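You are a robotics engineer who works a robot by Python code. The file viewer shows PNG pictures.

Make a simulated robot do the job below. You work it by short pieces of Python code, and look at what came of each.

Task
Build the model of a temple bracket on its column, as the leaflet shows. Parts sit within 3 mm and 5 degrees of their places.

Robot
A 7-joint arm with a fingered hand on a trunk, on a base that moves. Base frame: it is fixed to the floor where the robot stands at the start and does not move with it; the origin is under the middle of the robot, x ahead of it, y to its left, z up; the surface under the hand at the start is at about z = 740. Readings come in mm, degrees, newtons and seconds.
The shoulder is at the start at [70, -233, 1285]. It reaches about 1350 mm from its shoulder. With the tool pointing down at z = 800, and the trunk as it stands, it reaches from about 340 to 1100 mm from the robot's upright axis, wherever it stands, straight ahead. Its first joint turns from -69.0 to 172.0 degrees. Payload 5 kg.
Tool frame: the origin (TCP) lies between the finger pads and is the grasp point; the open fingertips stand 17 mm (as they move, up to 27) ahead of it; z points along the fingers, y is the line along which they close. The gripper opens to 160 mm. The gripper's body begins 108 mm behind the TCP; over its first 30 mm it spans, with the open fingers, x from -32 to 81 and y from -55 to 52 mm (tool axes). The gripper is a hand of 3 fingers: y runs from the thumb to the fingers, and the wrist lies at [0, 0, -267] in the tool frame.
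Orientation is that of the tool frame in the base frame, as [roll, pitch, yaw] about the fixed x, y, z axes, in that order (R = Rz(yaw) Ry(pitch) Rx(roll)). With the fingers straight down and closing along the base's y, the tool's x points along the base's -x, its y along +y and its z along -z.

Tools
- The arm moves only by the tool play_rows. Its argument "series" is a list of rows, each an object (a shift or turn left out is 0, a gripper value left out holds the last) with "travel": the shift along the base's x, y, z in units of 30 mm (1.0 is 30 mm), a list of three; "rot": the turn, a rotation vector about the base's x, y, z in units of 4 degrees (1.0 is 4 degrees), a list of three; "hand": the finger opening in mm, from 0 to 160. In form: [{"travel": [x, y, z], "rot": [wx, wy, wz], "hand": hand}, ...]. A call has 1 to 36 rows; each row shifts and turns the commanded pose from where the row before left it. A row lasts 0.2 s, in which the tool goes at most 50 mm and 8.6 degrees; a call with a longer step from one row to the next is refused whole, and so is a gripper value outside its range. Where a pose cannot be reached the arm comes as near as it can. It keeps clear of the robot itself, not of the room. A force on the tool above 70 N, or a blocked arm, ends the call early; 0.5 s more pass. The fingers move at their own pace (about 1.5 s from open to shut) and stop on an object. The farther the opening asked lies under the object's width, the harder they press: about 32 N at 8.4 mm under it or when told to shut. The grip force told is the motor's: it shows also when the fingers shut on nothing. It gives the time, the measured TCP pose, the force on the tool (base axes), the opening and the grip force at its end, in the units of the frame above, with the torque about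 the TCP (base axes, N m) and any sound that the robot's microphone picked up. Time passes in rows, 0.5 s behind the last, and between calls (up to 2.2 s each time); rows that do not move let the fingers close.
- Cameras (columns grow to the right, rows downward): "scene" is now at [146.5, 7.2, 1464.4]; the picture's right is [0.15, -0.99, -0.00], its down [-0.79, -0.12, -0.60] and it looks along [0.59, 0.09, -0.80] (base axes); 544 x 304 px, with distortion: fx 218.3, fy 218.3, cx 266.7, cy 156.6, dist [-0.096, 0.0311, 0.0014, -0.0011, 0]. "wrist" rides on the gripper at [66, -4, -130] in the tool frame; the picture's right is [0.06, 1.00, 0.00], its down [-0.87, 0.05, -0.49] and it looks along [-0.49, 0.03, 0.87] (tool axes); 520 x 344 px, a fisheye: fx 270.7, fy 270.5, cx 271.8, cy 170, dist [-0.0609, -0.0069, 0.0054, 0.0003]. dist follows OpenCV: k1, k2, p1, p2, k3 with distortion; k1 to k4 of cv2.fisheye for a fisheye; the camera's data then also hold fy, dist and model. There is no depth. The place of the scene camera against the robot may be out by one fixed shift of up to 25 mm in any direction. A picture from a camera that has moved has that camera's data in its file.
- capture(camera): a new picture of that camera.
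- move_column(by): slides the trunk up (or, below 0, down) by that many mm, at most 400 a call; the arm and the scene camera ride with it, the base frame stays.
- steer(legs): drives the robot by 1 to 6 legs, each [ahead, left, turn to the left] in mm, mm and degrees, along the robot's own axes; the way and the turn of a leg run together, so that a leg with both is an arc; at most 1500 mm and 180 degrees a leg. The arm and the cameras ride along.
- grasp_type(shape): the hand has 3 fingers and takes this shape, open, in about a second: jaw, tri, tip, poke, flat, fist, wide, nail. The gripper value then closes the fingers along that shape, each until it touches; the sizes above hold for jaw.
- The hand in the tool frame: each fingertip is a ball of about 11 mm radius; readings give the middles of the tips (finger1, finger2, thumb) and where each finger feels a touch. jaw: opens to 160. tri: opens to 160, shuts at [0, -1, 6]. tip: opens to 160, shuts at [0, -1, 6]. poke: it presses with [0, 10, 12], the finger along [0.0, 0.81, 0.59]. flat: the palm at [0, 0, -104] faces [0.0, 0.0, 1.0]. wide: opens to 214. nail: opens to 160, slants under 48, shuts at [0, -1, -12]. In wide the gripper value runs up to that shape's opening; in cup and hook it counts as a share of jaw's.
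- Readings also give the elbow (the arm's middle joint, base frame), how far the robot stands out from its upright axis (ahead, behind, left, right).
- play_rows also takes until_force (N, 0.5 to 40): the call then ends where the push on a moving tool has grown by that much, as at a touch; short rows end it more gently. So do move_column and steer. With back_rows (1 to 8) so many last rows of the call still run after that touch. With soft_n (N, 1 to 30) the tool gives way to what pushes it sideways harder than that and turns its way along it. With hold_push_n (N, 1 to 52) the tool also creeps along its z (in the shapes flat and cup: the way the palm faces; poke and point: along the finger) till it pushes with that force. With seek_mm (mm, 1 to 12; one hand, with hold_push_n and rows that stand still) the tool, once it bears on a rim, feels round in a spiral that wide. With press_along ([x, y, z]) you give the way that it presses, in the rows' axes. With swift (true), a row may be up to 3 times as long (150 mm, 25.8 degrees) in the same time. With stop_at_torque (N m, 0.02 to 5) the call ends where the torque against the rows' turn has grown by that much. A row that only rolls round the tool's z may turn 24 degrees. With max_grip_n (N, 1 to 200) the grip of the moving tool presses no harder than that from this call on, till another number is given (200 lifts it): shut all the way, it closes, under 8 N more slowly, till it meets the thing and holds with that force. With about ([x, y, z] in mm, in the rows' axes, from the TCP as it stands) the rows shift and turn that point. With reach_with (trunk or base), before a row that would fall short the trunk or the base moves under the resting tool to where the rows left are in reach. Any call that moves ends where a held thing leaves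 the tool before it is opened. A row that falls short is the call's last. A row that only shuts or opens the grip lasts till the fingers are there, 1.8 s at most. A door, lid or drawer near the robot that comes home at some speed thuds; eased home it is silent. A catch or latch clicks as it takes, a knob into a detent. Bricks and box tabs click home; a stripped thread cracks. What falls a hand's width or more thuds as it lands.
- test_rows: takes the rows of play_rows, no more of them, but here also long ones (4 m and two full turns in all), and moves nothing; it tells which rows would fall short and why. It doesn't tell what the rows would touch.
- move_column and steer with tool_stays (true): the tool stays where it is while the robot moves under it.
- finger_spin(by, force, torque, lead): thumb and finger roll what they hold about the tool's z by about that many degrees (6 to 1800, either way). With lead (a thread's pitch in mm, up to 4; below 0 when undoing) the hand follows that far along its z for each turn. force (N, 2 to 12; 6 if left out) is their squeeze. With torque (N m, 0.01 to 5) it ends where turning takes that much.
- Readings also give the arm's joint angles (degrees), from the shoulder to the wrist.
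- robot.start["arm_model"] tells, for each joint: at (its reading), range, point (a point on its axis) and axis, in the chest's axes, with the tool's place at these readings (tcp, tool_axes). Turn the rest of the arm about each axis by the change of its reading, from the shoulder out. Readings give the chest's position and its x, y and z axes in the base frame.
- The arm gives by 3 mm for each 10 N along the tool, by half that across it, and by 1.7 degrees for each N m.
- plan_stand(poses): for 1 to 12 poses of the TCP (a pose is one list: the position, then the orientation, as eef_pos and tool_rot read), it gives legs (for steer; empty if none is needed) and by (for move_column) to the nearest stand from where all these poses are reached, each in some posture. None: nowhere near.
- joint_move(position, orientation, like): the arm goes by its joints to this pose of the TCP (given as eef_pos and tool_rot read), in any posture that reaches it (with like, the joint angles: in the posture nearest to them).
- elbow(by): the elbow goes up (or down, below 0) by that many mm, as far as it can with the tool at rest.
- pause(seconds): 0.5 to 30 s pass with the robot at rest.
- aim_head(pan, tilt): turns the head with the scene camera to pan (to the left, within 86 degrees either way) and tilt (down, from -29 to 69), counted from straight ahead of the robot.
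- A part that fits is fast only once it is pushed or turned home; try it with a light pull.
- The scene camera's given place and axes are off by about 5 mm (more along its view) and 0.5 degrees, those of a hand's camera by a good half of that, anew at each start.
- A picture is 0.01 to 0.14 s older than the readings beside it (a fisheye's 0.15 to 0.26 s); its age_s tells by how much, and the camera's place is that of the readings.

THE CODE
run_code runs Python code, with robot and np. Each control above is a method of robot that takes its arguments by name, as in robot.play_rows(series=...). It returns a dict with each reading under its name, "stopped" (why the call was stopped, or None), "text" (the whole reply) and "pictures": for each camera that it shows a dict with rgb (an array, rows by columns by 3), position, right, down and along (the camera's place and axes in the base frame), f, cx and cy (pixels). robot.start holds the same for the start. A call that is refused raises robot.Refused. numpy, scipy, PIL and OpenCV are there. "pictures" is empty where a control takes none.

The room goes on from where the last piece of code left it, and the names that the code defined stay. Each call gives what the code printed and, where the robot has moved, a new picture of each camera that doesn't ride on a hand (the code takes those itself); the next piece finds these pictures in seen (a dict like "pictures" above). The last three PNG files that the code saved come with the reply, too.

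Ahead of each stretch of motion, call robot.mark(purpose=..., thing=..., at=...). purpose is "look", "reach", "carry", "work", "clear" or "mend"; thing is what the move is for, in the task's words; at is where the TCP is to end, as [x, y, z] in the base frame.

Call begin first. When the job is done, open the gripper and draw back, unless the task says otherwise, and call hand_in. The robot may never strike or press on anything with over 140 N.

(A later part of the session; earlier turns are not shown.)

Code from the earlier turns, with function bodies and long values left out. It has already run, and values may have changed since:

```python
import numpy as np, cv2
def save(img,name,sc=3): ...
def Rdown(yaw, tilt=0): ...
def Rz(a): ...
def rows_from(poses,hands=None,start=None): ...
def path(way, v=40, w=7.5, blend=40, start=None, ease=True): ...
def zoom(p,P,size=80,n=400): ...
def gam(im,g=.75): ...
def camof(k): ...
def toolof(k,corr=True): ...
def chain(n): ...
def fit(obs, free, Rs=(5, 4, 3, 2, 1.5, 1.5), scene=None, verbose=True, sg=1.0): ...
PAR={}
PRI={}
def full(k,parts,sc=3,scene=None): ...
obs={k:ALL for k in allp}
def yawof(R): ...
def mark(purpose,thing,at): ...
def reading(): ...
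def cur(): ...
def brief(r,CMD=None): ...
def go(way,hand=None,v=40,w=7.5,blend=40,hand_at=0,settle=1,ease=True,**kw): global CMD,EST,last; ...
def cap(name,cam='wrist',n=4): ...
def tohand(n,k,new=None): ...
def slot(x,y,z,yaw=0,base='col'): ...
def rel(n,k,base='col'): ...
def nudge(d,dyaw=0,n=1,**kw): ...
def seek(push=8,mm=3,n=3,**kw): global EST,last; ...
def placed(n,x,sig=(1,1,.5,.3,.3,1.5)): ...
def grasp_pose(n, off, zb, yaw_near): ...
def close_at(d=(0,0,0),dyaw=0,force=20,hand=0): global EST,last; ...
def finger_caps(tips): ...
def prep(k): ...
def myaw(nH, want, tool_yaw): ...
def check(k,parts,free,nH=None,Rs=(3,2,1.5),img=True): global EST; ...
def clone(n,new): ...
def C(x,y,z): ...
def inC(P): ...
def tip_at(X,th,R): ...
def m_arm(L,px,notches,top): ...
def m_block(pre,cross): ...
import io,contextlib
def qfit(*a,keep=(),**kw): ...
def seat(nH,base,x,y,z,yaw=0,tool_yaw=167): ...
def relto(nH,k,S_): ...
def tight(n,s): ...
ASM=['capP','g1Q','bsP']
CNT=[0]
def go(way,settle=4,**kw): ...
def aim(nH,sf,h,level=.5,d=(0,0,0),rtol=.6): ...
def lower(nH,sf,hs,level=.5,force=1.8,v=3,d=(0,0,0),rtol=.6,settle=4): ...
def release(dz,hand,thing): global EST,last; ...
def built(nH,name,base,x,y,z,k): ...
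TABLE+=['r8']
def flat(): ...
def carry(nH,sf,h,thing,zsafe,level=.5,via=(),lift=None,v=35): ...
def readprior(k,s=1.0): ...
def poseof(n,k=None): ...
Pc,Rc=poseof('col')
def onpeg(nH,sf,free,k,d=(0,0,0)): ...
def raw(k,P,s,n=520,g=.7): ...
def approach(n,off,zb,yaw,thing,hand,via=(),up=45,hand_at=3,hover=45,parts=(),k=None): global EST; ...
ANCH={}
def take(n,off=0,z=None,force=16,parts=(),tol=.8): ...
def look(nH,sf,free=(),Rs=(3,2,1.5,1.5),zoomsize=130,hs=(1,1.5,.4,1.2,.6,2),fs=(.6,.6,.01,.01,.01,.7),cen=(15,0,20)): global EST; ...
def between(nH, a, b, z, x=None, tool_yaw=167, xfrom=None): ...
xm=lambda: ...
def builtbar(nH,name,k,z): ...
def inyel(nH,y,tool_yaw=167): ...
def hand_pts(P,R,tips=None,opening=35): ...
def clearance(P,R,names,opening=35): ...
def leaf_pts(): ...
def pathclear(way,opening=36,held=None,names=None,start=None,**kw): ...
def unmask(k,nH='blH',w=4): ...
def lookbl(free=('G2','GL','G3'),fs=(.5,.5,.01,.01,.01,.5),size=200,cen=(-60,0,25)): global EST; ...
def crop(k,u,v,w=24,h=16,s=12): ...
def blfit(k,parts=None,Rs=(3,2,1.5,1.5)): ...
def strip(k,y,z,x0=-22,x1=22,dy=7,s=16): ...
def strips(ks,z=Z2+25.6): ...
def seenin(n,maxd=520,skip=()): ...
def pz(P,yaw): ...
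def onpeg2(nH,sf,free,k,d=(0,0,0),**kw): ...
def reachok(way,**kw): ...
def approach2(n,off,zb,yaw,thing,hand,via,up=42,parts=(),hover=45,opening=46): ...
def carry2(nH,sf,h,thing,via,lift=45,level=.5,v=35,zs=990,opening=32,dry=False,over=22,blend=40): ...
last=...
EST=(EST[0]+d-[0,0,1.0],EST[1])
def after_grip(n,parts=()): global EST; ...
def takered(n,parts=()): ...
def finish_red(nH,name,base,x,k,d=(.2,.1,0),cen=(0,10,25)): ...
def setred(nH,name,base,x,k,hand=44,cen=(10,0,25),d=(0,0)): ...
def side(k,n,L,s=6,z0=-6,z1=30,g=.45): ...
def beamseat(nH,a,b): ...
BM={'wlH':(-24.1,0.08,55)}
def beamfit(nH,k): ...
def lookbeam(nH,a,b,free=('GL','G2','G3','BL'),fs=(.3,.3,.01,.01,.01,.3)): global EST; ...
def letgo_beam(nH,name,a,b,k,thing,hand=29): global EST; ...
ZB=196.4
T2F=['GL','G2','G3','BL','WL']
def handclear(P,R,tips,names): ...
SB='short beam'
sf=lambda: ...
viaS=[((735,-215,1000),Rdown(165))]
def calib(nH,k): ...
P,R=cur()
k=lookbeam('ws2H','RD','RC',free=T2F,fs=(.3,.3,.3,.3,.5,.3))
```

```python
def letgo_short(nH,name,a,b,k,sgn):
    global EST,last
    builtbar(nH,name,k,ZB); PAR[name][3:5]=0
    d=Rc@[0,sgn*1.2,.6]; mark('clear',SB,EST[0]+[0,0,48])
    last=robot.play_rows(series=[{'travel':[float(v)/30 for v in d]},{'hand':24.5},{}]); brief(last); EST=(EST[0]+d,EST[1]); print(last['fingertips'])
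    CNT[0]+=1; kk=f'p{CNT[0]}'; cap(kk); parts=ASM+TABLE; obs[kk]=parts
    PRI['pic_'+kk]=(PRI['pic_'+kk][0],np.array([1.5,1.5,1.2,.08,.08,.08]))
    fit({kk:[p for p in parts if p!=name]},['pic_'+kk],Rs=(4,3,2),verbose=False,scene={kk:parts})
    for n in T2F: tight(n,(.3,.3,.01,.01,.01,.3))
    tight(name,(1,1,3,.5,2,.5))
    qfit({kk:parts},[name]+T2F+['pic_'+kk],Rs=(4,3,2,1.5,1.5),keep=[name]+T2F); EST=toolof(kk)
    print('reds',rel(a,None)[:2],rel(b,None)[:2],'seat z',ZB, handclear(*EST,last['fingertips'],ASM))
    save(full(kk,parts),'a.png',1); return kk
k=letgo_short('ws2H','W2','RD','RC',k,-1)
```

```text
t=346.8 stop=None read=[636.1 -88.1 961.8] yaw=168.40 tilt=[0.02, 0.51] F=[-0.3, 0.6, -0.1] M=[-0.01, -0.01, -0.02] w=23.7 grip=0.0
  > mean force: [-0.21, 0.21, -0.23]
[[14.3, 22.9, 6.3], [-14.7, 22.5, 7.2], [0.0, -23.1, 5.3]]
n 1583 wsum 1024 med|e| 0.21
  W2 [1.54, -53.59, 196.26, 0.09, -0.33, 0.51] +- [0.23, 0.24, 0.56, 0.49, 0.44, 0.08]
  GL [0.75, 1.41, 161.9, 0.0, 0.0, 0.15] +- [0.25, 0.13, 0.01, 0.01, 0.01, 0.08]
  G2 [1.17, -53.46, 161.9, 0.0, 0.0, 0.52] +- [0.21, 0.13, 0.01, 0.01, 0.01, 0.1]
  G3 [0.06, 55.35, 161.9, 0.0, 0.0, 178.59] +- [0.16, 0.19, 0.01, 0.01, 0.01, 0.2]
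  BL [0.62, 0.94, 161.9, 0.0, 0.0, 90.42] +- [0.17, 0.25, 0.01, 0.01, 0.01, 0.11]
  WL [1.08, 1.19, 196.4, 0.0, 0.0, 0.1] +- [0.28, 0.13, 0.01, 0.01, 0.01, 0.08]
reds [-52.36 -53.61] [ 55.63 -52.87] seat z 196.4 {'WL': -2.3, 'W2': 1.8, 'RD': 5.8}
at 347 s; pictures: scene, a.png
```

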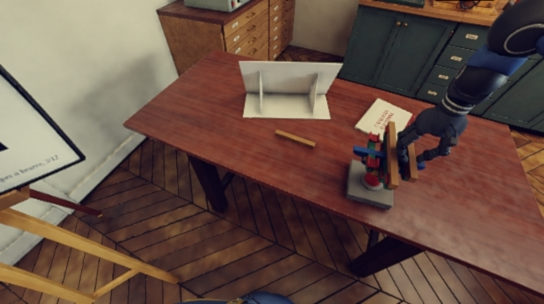

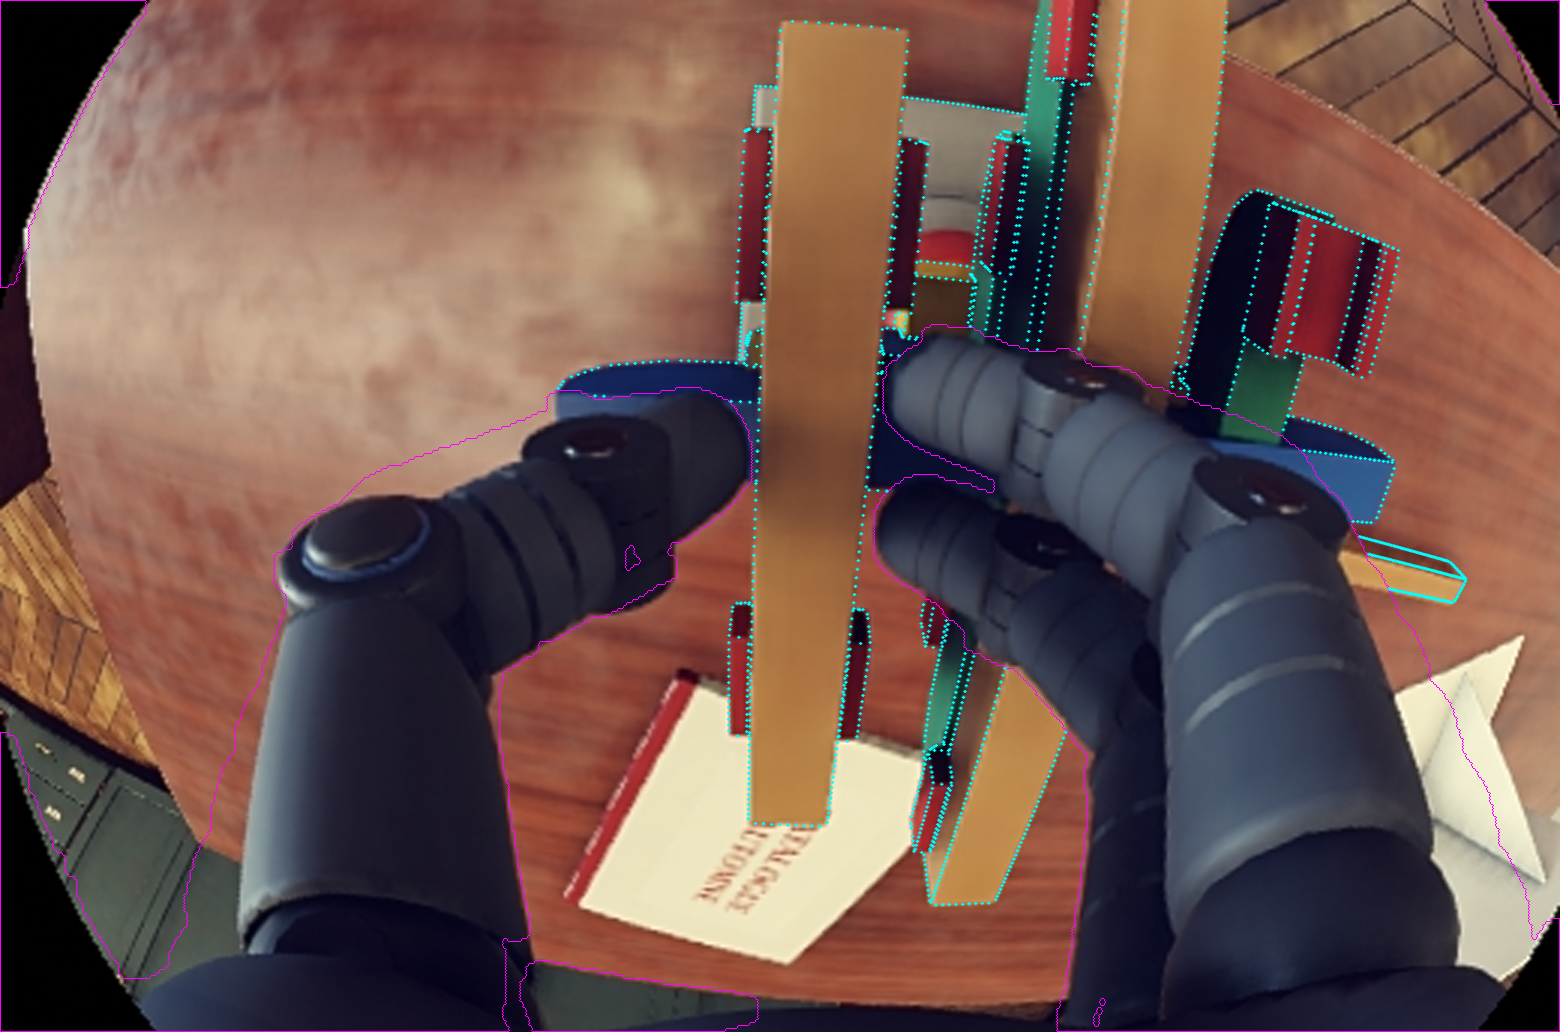

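```python
flat()
def go_pre(pre,way,hand=None,hand_at=5,settle=3,v=40,w=7.5,blend=30):
    global last,CMD,EST
    st=cur(); poses=[(st[0]+[0,0,z],st[1]) for z in pre]; poses+=path(way,v,w,blend,poses[-1]); poses+=[poses[-1]]*settle
    hands=[None]*len(poses)
    if hand is not None: hands[hand_at]=hand
    rows=rows_from(poses,hands,st); assert len(rows)<=36
    t=robot.test_rows(series=rows)['text']; assert 'every row is in reach' in t, t
    last=robot.play_rows(series=rows); CMD=poses[-1]; brief(last,CMD); P,R=reading()
    EST=(P,R) if last['stopped'] or np.linalg.norm(P-CMD[0])>4 else (CMD[0]+.4*(P-CMD[0]),R)
P,R=cur(); G=grasp_pose('ws1',-12,19.8,250)
way=[(P+[0,0,50],R),((770,110,1005),Rdown(215)),((846,230,880),Rdown(248)),(G[0]+[0,0,45],G[1]),G]
pathclear(way,opening=24,blend=30,start=(P+[0,0,12],R))
mark('reach',SB,G[0]); go_pre([4,12],way,hand=34)
k='ws1a'; cap(k); obs[k]=['ws1']
PRI['pic_'+k]=(PRI['pic_'+k][0],np.array([1.5,1.5,1.2,.08,.08,.08])); tight('ws1',[3,3,.01,.01,.01,3])
fit({k:['ws1']},['pic_'+k],Rs=(7,5,3),verbose=False); qfit({k:['ws1']},['ws1','pic_'+k],Rs=(3,2,1.5),keep=['ws1','pic_'+k])
EST=toolof(k); tohand('ws1',k); save(full(k,['ws1']),'a.png',1)
```

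```text
ws1 (1.5, [851.0, 239.0, 770.0])
   W2 (6.1, [635.0, -87.0, 978.0])
   WL (11.6, [635.0, -87.0, 978.0])
   RD (17.8, [635.0, -87.0, 978.0])
   BL (33.3, [635.0, -87.0, 978.0])
   RC (33.6, [635.0, -87.0, 978.0])
   G2 (35.1, [635.0, -87.0, 978.0])
t=351.1 stop=None read=[850.4 239.1 763.4] yaw=249.86 tilt=[-0.21, 0.2] F=[-1.3, 0.2, 0.5] M=[0.0, 0.01, 0.01] w=34.4 grip=0.1 err=[-1.   0.1 -2.6] [0.2, 0.21, 0.27]
  > mean force: [-0.32, 0.18, -0.13]
n 196 wsum 192 med|e| 0.21
  ws1 [855.41, 249.56, 0.0, 0.0, 0.0, 69.55] +- [1.35, 1.36, 0.01, 0.01, 0.01, 0.1]
  pic_ws1a [0.63, 0.11, 0.97, -0.03, 0.05, 0.04] +- [1.34, 1.34, 0.47, 0.08, 0.08, 0.08]
in hand [-11.28   0.67 -23.35   0.26  -0.09 179.7 ]
at 351 s; pictures: scene, a.png
```

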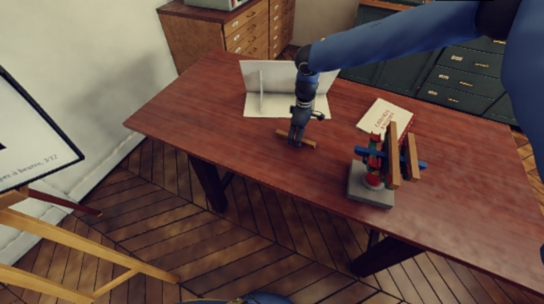

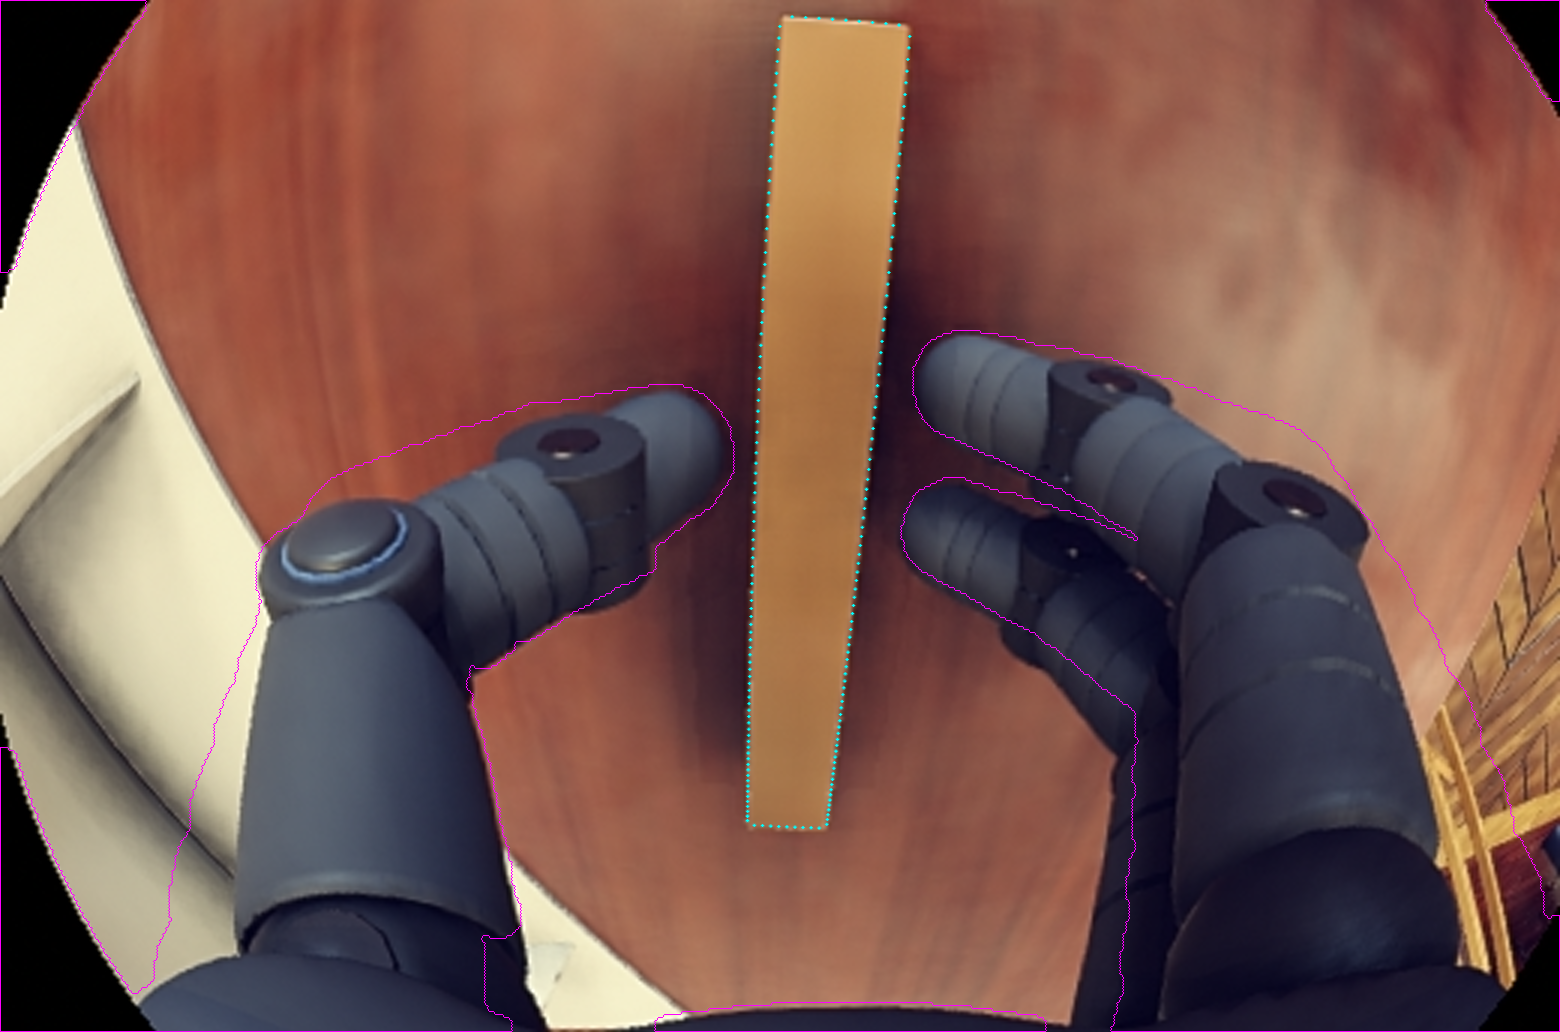

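```python
take('ws1',off=-12,z=-25.2,force=20)
assert len(last['touch'])==3
TABLE.remove('ws1'); calib('ws1H','ws1b')
T2F=['GL','G2','G3','BL','WL','W2']
sf=lambda: beamseat('ws1H','RE','RF')
print(inC(sf()[0]),yawof(sf()[1]))
viaS=[((750,130,1000),Rdown(200))]
carry2('ws1H',sf,15.5,SB,viaS,zs=1003,level=1,opening=16,lift=55,v=32)
k=lookbeam('ws1H','RE','RF',free=T2F,fs=(.4,.4,.01,.01,.01,.8)); print({n:np.round(PAR[n][[0,1,5]],2).tolist() for n in T2F})
```

```text
t=352.6 stop=None read=[852.5 238.1 766.4] yaw=249.84 tilt=[-0.26, 0.15] F=[0.7, 0.1, 0.1] M=[-0.01, 0.01, 0.0] w=15.5 grip=20.1
  > touch: [[15.0, 11.2, 6.3], [-15.4, 9.7, 6.0], [-0.1, -9.6, 4.8]]
  tips [[14.5, 17.3, 6.4], [-15.8, 19.2, 6.3], [0.0, -18.9, 4.8]]
n 174 wsum 171 med|e| 0.20
  ws1H [-12.13, 0.68, -25.46, 0.25, 0.35, 180.15] +- [0.17, 0.54, 0.38, 1.34, 0.3, 0.06]
bottom over table -0.27
anchor [-25.3    0.26  -0.09]
[[0.26, -25.2], [-0.25, -24.4], [-0.76, -23.6]] z0 -24.65
ws1H [-12.07   0.76 -24.65   0.4   -0.08 180.17]
[  0.21  55.33 196.4 ] 345.49722002539426
hover [657.98  19.88 977.19] 165.32242383722217
   RE* (4.8, [658.0, 20.0, 977.0])
   RF* (4.8, [658.0, 20.0, 977.0])
   WL (13.2, [658.0, 20.0, 977.0])
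   RE (16.6, [658.0, 20.0, 977.0])
   G3* (18.8, [658.0, 20.0, 977.0])
   BL* (24.4, [658.0, 20.0, 977.0])
   RB* (25.5, [658.0, 20.0, 977.0])
t=356.7 stop=None read=[658.5  18.1 979.1] yaw=165.48 tilt=[0.24, 0.36] F=[-0.5, 0.6, 0.2] M=[0.02, 0.03, 0.01] w=15.5 grip=20.2 err=[ 0.5 -1.8  1.9] [-0.01, -0.06, 0.15]
  > mean force: [0.03, -0.18, -0.67]
  > touch: [[15.2, 9.6, 5.8], [-15.0, 11.4, 5.8], [-0.4, -10.0, 5.0]]
[119.5, 47.1, -121.3, 125.6, -71.1, 10.5, 86.7]
ws1H [-12.44  -0.48 -24.56   0.37   0.35 180.67]
n 1371 wsum 925 med|e| 0.21
  ws1H [-12.44, -0.48, -24.56, 0.36, 0.35, 180.68] +- [0.16, 0.52, 0.01, 1.3, 0.26, 0.06]
  RE [54.28, -0.38, 25.7, 0.0, 0.0, 180.05] +- [0.26, 0.27, 0.01, 0.01, 0.01, 0.49]
  RF [-54.57, 0.26, 25.7, 0.0, 0.0, 360.24] +- [0.26, 0.27, 0.01, 0.01, 0.01, 0.47]
  G3 [0.05, 55.62, 161.9, 0.0, 0.0, 179.22] +- [0.28, 0.24, 0.01, 0.01, 0.01, 0.24]
p83 held vs seat [ 1.24  0.29 18.47 -0.12 -0.51 -0.05]
  recess over RE [ 1.62  0.33 17.98] red yaw 0.44
  recess over RF [ 0.86  0.25 18.97] red yaw 0.63
{'GL': [0.72, 1.05, 0.4], 'G2': [1.29, -53.54, 1.29], 'G3': [0.05, 55.62, 179.22], 'BL': [0.59, 1.06, 90.69], 'WL': [1.06, 1.22, 0.41], 'W2': [1.78, -53.69, 0.92]}
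at 357 s; pictures: scene, b.png
```

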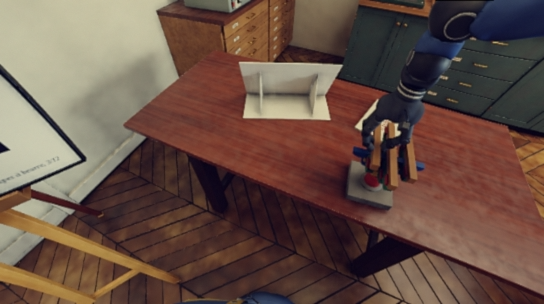

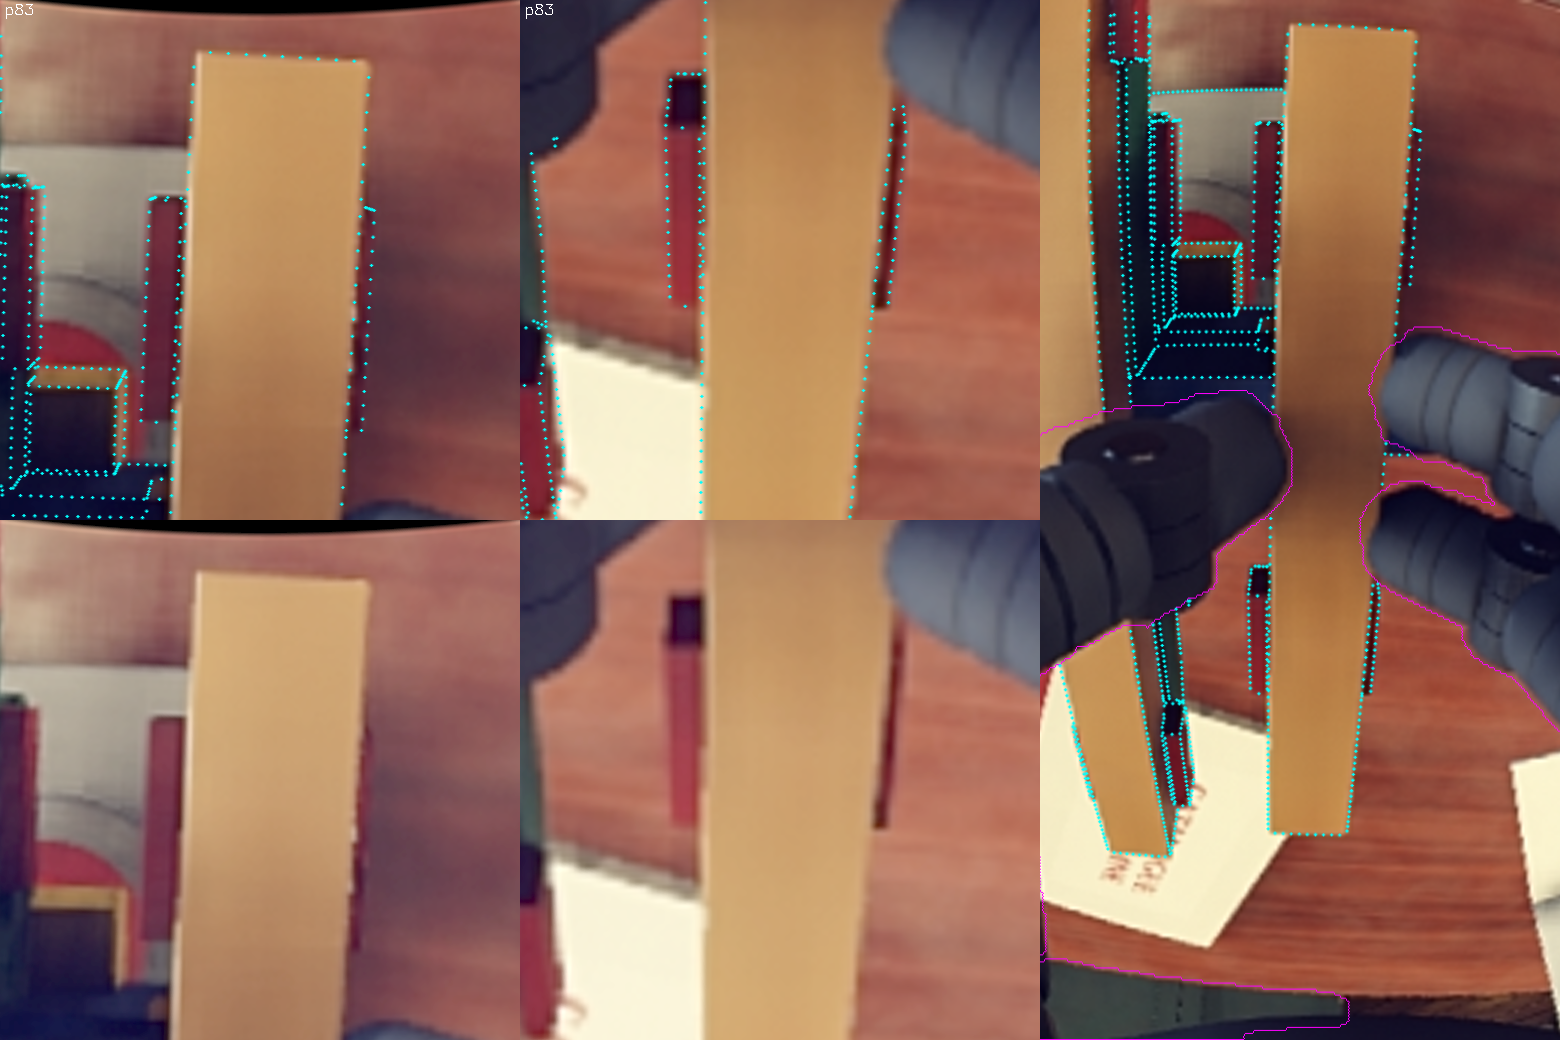

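```python
lower('ws1H',sf,[13,5.2],level=1,v=2.4,rtol=.6,force=2.0,d=(0,-.1,0))
if last['stopped']: print(robot.pause(seconds=.5)['mean force'])
k=lookbeam('ws1H','RE','RF',free=T2F,fs=(.3,.3,.01,.01,.01,.5)); print({n:np.round(PAR[n][[0,1,5]],2).tolist() for n in T2F})
print(handclear(*EST,last['fingertips'],ASM))
```

```text
t=358.9 stop=None read=[657.1  19.3 965.1] yaw=165.41 tilt=[0.23, 0.38] F=[-1.0, -0.6, -0.4] M=[0.02, 0.01, 0.01] w=15.5 grip=19.7 err=[-0.2  0.3 -1.6] [0.06, 0.04, -0.01]
  > mean force: [-0.17, -0.08, -0.4]
  > touch: [[16.0, 9.8, 5.3], [-14.7, 10.5, 6.1], [-0.4, -9.5, 4.9]]
ws1H [-12.43  -0.48 -24.55   0.31   0.36 180.7 ]
n 1411 wsum 876 med|e| 0.18
  ws1H [-12.43, -0.48, -24.55, 0.31, 0.36, 180.7] +- [0.17, 0.52, 0.01, 1.3, 0.26, 0.06]
  RE [54.22, -0.52, 25.7, 0.0, 0.0, 180.06] +- [0.27, 0.26, 0.01, 0.01, 0.01, 0.48]
  RF [-54.67, 0.14, 25.7, 0.0, 0.0, 360.23] +- [0.26, 0.26, 0.01, 0.01, 0.01, 0.46]
  G3 [0.22, 55.89, 161.9, 0.0, 0.0, 179.16] +- [0.25, 0.2, 0.01, 0.01, 0.01, 0.22]
p84 held vs seat [ 0.05  0.55  4.39 -0.05 -0.51  0.02]
  recess over RE [0.45 0.52 3.91] red yaw 0.38
  recess over RF [-0.35  0.58  4.86] red yaw 0.55
{'GL': [0.68, 0.89, 0.36], 'G2': [1.27, -53.51, 1.44], 'G3': [0.22, 55.89, 179.16], 'BL': [0.72, 1.13, 90.55], 'WL': [1.07, 1.09, 0.39], 'W2': [1.78, -53.75, 0.87]}
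{'WL': 5.6, 'RE': 6.8, 'BL': 22.4}
at 359 s; pictures: scene, b.png
```

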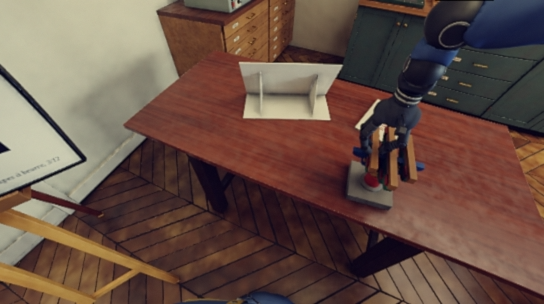

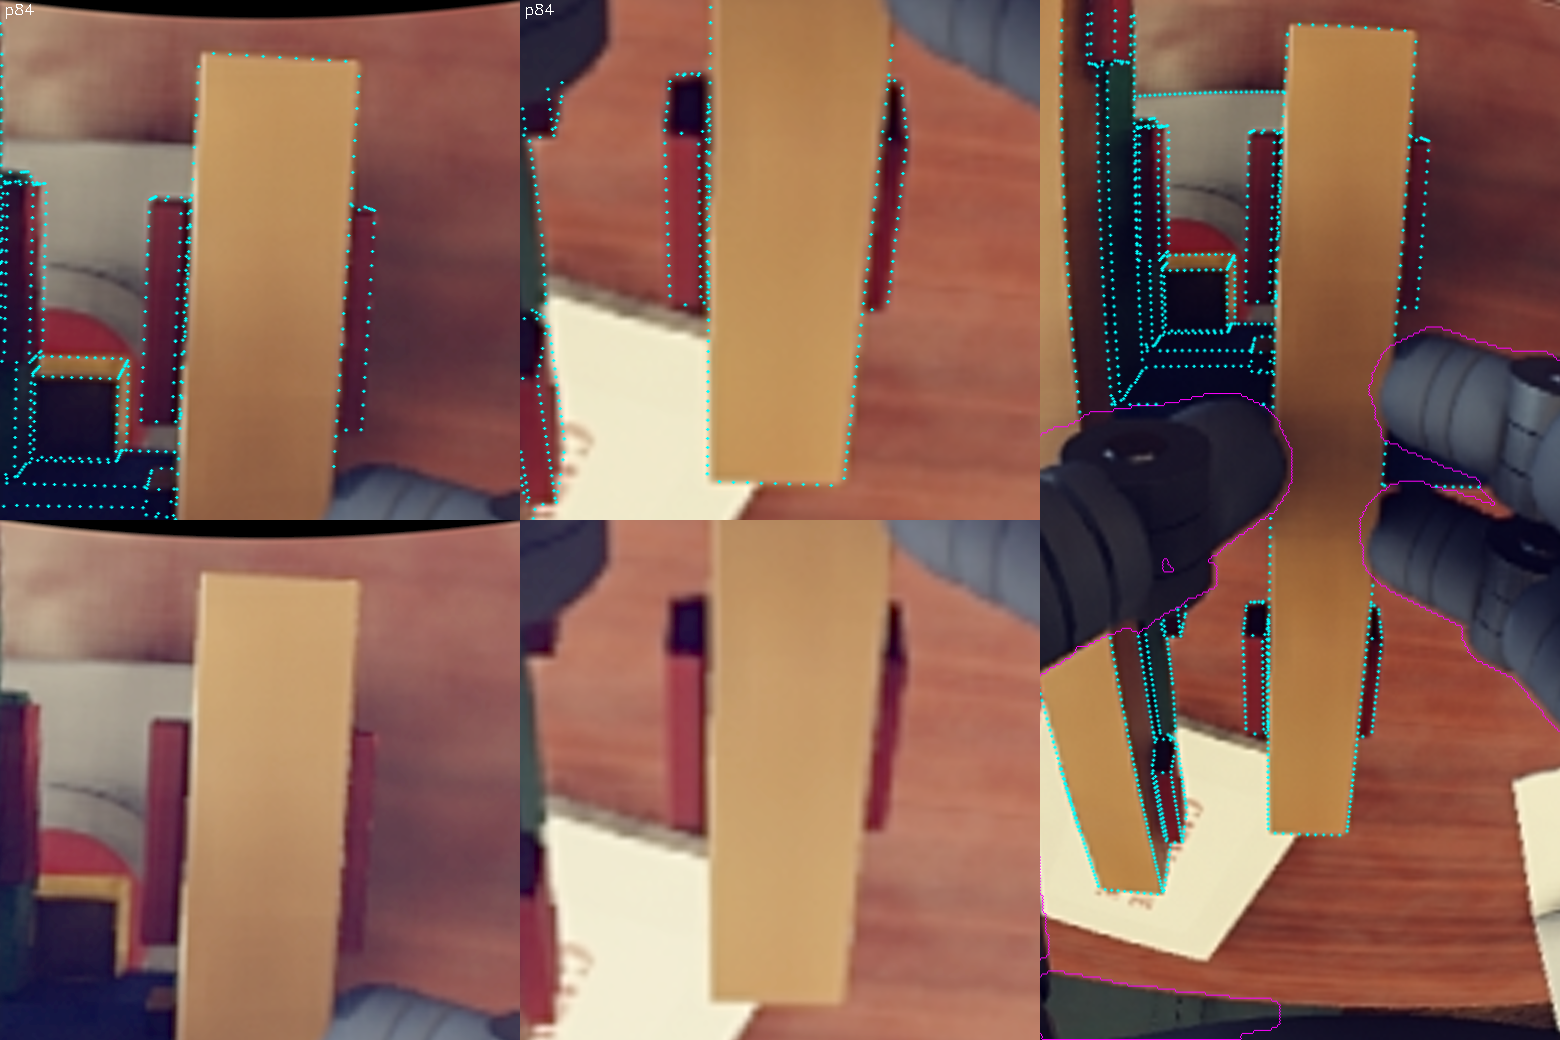

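```python
P,R=cur()
go([(P+Rc@[0,-.6,-.5],R),(P+Rc@[0,-.9,-3.5],R)],v=1.2,blend=.1,ease=False,settle=4,until_force=2.4)
if last['stopped']: print(robot.pause(seconds=.5)['mean force'])
k=lookbeam('ws1H','RE','RF',free=T2F,fs=(.3,.3,.3,.3,.5,.5)); print({n:np.round(PAR[n],2).tolist() for n in T2F}); flat()
print(handclear(*EST,last['fingertips'],ASM))
```

```text
t=360.7 stop=None read=[656.8  18.8 962.9] yaw=165.48 tilt=[0.23, 0.42] F=[-0.8, 0.1, -0.7] M=[0.02, -0.01, -0.01] w=15.5 grip=20.0 err=[-0.9 -0.3  0.5] [0.07, 0.01, 0.08]
  > mean force: [0.35, 0.09, -0.58]
  > touch: [[14.7, 10.2, 6.7], [-15.3, 10.2, 6.6], [0.0, -9.7, 4.8]]
ws1H [-12.42  -0.44 -24.57   0.33   0.31 180.66]
n 1366 wsum 875 med|e| 0.17
  ws1H [-12.42, -0.45, -24.57, 0.33, 0.31, 180.65] +- [0.16, 0.52, 0.01, 1.3, 0.26, 0.06]
  RE [54.17, -0.42, 25.7, 0.0, 0.0, 179.94] +- [0.27, 0.27, 0.01, 0.01, 0.01, 0.47]
  RF [-54.71, 0.18, 25.7, 0.0, 0.0, 360.12] +- [0.26, 0.26, 0.01, 0.01, 0.01, 0.45]
  G3 [0.31, 55.74, 161.95, 0.12, 0.14, 179.18] +- [0.25, 0.23, 0.27, 0.26, 0.36, 0.22]
p85 held vs seat [-0.31  0.28  1.65 -0.01 -0.44 -0.03]
  recess over RE [0.09 0.3  1.05] red yaw 0.28
  recess over RF [-0.7   0.26  2.14] red yaw 0.47
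{'GL': [0.66, 0.95, 161.89, -0.05, -0.06, 0.4], 'G2': [1.3, -53.44, 161.87, 0.09, 0.06, 1.4], 'G3': [0.31, 55.74, 161.95, 0.12, 0.14, 179.18], 'BL': [0.74, 1.16, 161.88, 0.04, 0.04, 90.66], 'WL': [1.12, 1.18, 196.38, 0.14, -0.2, 0.49], 'W2': [1.75, -53.78, 196.4, 0.03, -0.01, 0.85]}
{'WL': 2.2, 'RE': 4.8, 'BL': 19.0}
at 361 s; pictures: scene, b.png
```

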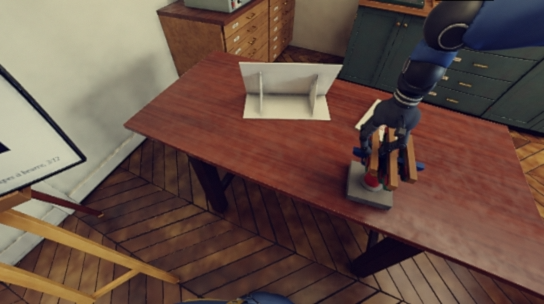

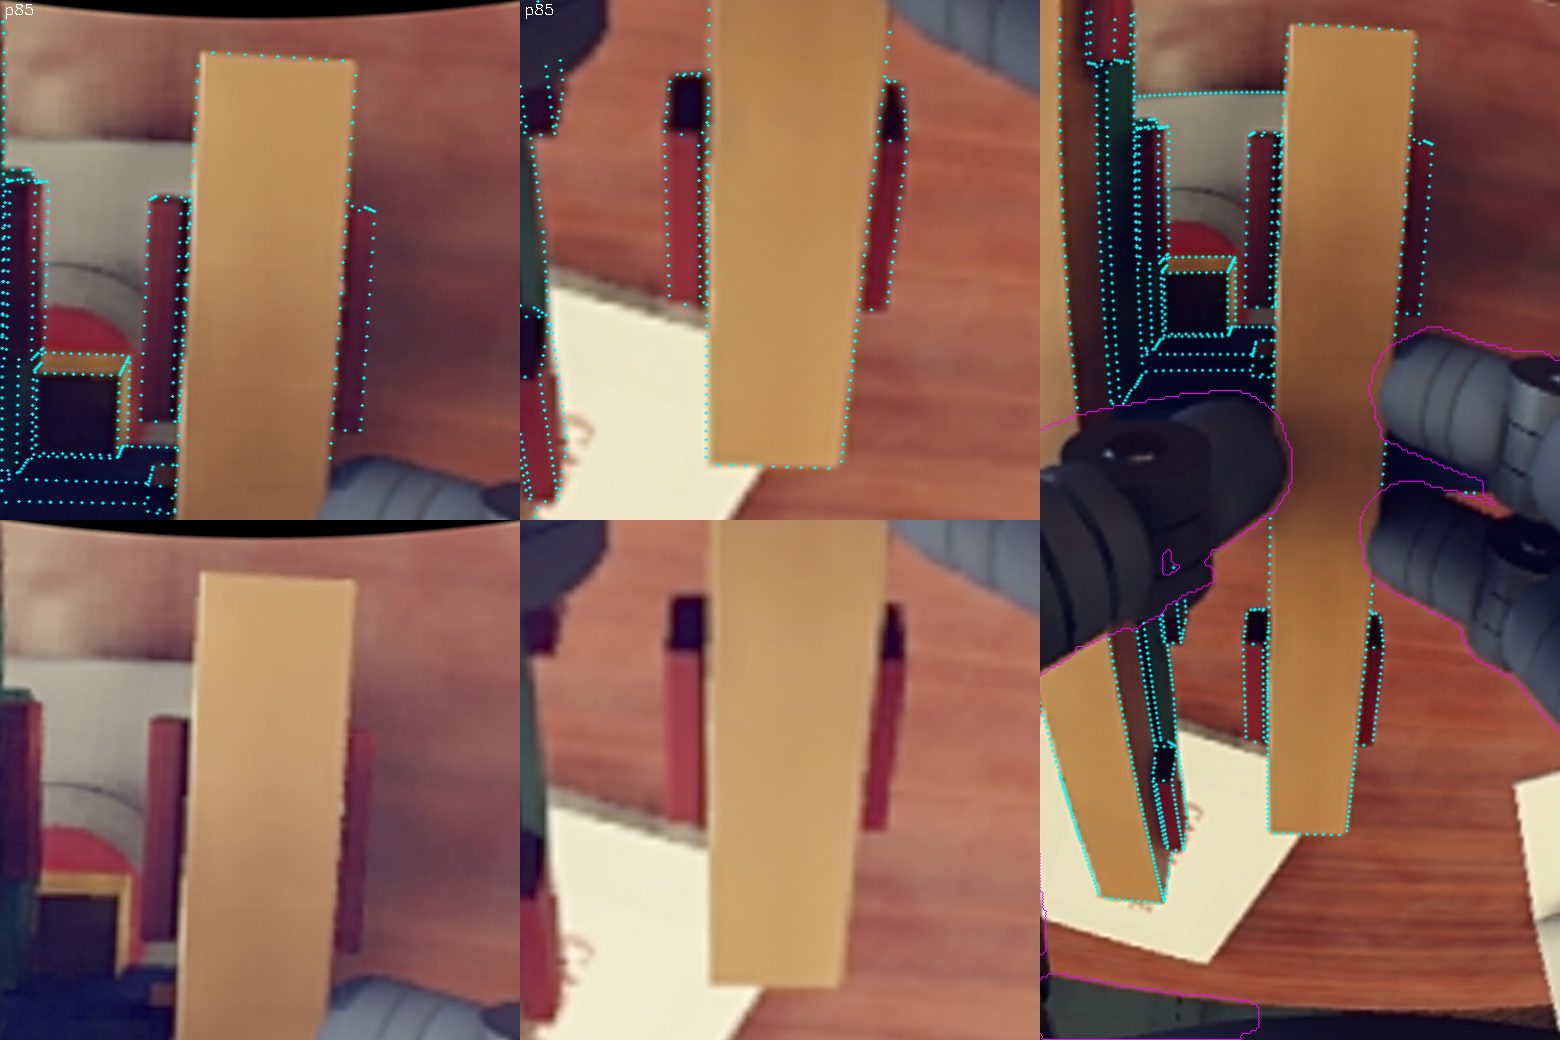

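```python
P,R=cur(); A=poseof('ws1H',k)[0].copy(); A[2]=P[2]; Q=Rz(1.3)
mark('work',SB,P+Rc@[0,-2.4,-.8])
go([(A+Q@(P-A)+Rc@[0,-2.3,-.8],Q@R)],v=.8,w=.45,blend=.1,ease=False,settle=4,until_force=3)
if last['stopped']: print(robot.pause(seconds=.5)['mean force'])
k=lookbeam('ws1H','RE','RF',free=T2F,fs=(.5,.7,.3,.6,.5,.8)); print({n:np.round(PAR[n],2).tolist() for n in T2F}); flat()
print(rel('ws1H',k),rel('RE',None),rel('RF',None),handclear(*EST,last['fingertips'],ASM))
```

```text
t=362.5 stop=None read=[657.   17.5 961.8] yaw=166.56 tilt=[0.12, 0.13] F=[0.5, 1.1, 1.2] M=[0.03, -0.04, 0.03] w=15.5 grip=20.0 err=[-0.1  0.5 -0.6] [-0.26, 0.1, -0.19]
  > mean force: [0.12, 0.46, 1.32]
  > touch: [[15.0, 10.4, 5.9], [-15.3, 10.0, 5.7], [-0.4, -10.3, 5.5]]
ws1H [-12.41  -0.48 -24.56   0.29   0.34 180.66]
n 1388 wsum 937 med|e| 0.18
  ws1H [-12.41, -0.48, -24.56, 0.29, 0.34, 180.66] +- [0.16, 0.52, 0.01, 1.3, 0.25, 0.06]
  RE [54.17, -0.27, 25.7, 0.0, 0.0, 179.77] +- [0.27, 0.28, 0.01, 0.01, 0.01, 0.45]
  RF [-54.79, 0.14, 25.7, 0.0, 0.0, 360.13] +- [0.27, 0.28, 0.01, 0.01, 0.01, 0.44]
  G3 [0.5, 55.13, 161.85, 0.27, 0.04, 180.17] +- [0.33, 0.42, 0.27, 0.49, 0.35, 0.23]
p86 held vs seat [-0.57 -0.32  1.17 -0.23 -0.39 -0.03]
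  recess over RE [-0.14 -0.29  0.76] red yaw 0.01
  recess over RF [-1.01 -0.34  1.66] red yaw 0.36
{'GL': [0.56, 0.98, 161.94, 0.07, -0.04, 0.41], 'G2': [1.32, -53.37, 161.89, 0.31, -0.01, 1.45], 'G3': [0.5, 55.13, 161.85, 0.27, 0.04, 180.17], 'BL': [0.73, 1.14, 161.9, -0.05, -0.02, 90.67], 'WL': [1.23, 1.21, 196.41, 0.29, -0.21, 0.5], 'W2': [1.74, -53.9, 196.41, 0.01, 0.01, 0.82]}
[  0.25  54.76 197.57  -0.14  -0.43  -0.07] [-53.67  55.24 187.6    0.     0.    -0.06] [  55.29   55.15  187.6     0.      0.   -179.71] {'WL': 2.2, 'RE': 4.1, 'G3': 19.1}
at 363 s; pictures: scene, b.png
```

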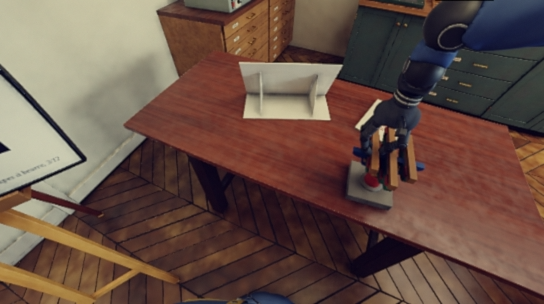

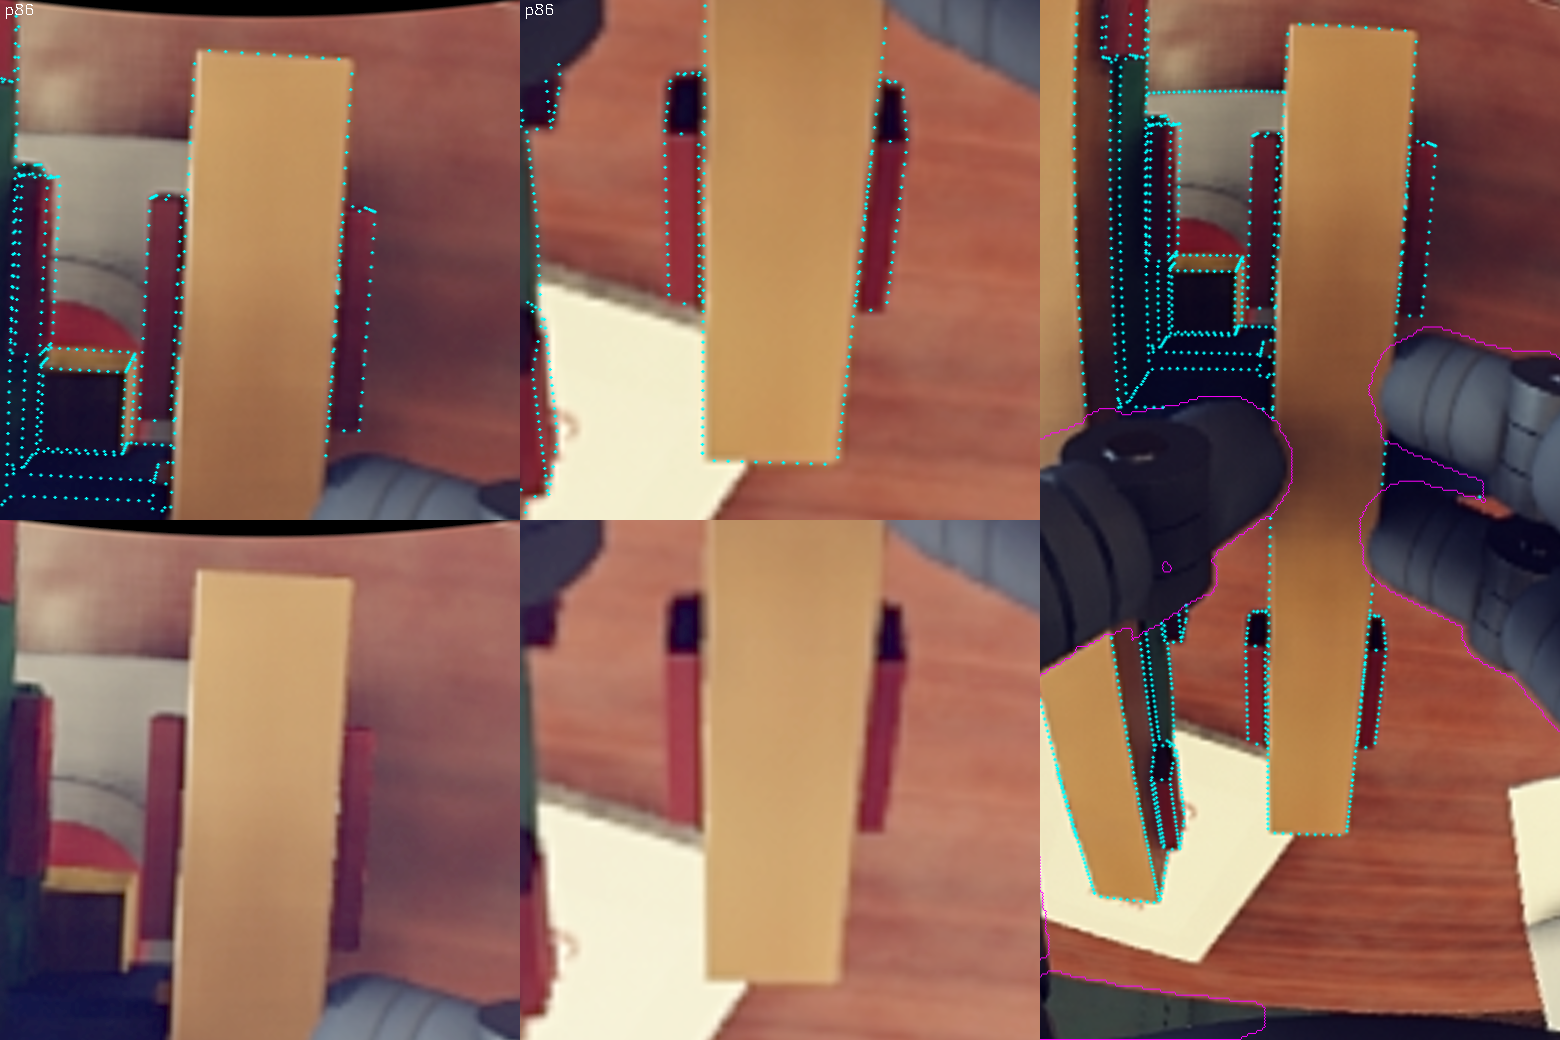

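```python
k=letgo_short('ws1H','W3','RE','RF',k,+0.4)
```

```text
t=363.9 stop=None read=[656.8  17.2 962.4] yaw=166.55 tilt=[0.11, 0.06] F=[-0.4, 0.3, 0.2] M=[-0.01, 0.02, 0.02] w=24.2 grip=0.1
  > mean force: [-0.04, -0.12, -0.33]
[[15.3, 23.8, 6.8], [-15.1, 23.1, 6.7], [-0.3, -23.9, 3.9]]
n 1444 wsum 984 med|e| 0.20
  W3 [0.54, 54.66, 197.02, 0.01, -0.34, -0.08] +- [0.23, 0.24, 0.54, 0.49, 0.4, 0.09]
  GL [0.53, 1.09, 161.9, 0.0, 0.0, 0.35] +- [0.27, 0.14, 0.01, 0.01, 0.01, 0.09]
  G2 [1.29, -53.38, 161.9, 0.0, 0.0, 1.5] +- [0.21, 0.2, 0.01, 0.01, 0.01, 0.23]
  G3 [0.58, 55.02, 161.9, 0.0, 0.0, 180.19] +- [0.21, 0.15, 0.01, 0.01, 0.01, 0.1]
  BL [0.73, 1.13, 161.9, 0.0, 0.0, 90.66] +- [0.19, 0.26, 0.01, 0.01, 0.01, 0.14]
  WL [1.28, 1.27, 196.4, 0.0, 0.0, 0.42] +- [0.28, 0.13, 0.01, 0.01, 0.01, 0.08]
  W2 [1.73, -53.86, 196.4, 0.0, 0.0, 0.8] +- [0.19, 0.19, 0.01, 0.01, 0.01, 0.16]
reds [-53.59  55.11] [55.37 55.06] seat z 196.4 {'WL': -1.0, 'W3': 2.9, 'RE': 5.6}
at 364 s; pictures: scene, a.png
```

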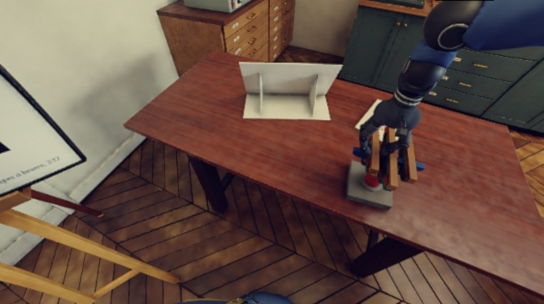

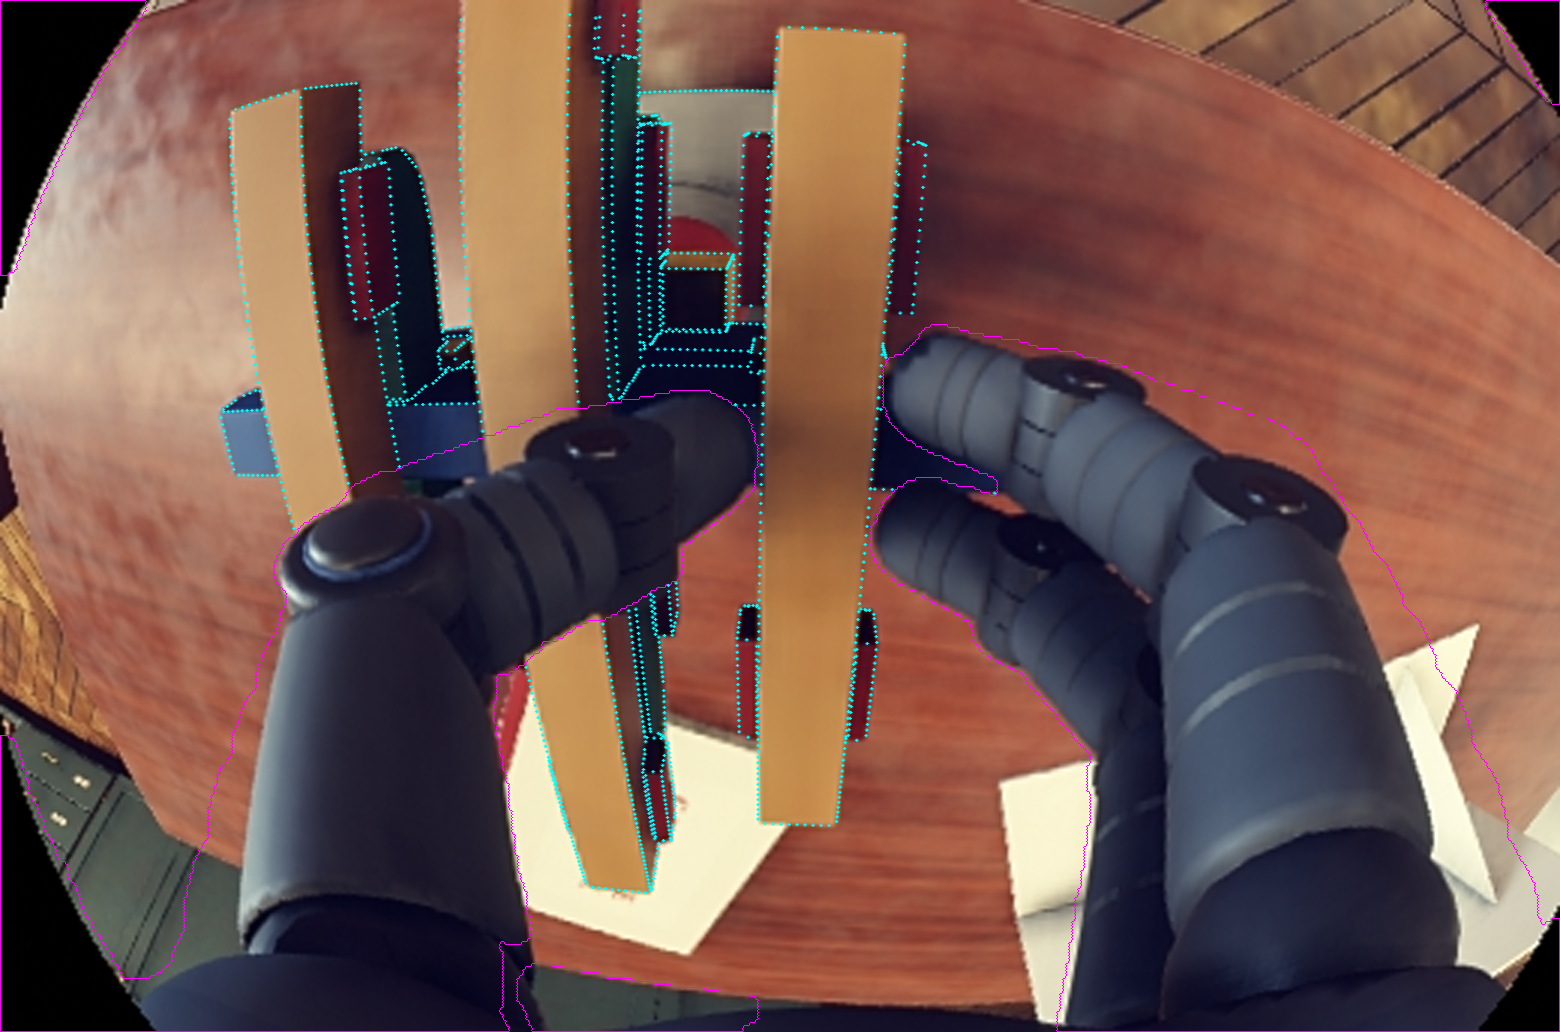

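```python
flat(); P,R=cur(); mark('clear',SB,P+[0,0,85])
go_pre([4,12,30],[(P+[0,0,85],R)],hand=160,hand_at=4,settle=8,v=30)
k='f1'; cap(k,n=8); parts=ASM+TABLE; obs[k]=parts
PRI['pic_'+k]=(PRI['pic_'+k][0],np.array([1.5,1.5,1.2,.08,.08,.08]))
qfit({k:parts},['pic_'+k],Rs=(4,3,2,1.5),keep=['pic_'+k]); EST=toolof(k)
save(full(k,parts),'a.png',1); save(gam(zoom(camof(k),C(0,0,190),300,1000)[0],.7),'b.png',1)
```

```text
t=366.8 stop=None read=[ 656.1   17.6 1047.6] yaw=166.56 tilt=[0.15, 0.07] F=[0.2, 0.3, 0.3] M=[0.01, 0.04, 0.01] w=159.8 grip=0.0 err=[-1.  -0.4 -0.9] [-0.02, -0.03, 0.05]
  > mean force: [0.12, 0.1, -0.09]
n 2270 wsum 1342 med|e| 0.20
  pic_f1 [0.77, 0.62, 0.47, -0.03, 0.05, 0.03] +- [0.29, 0.22, 0.2, 0.05, 0.06, 0.03]
at 367 s; pictures: scene, a.png, b.png
```

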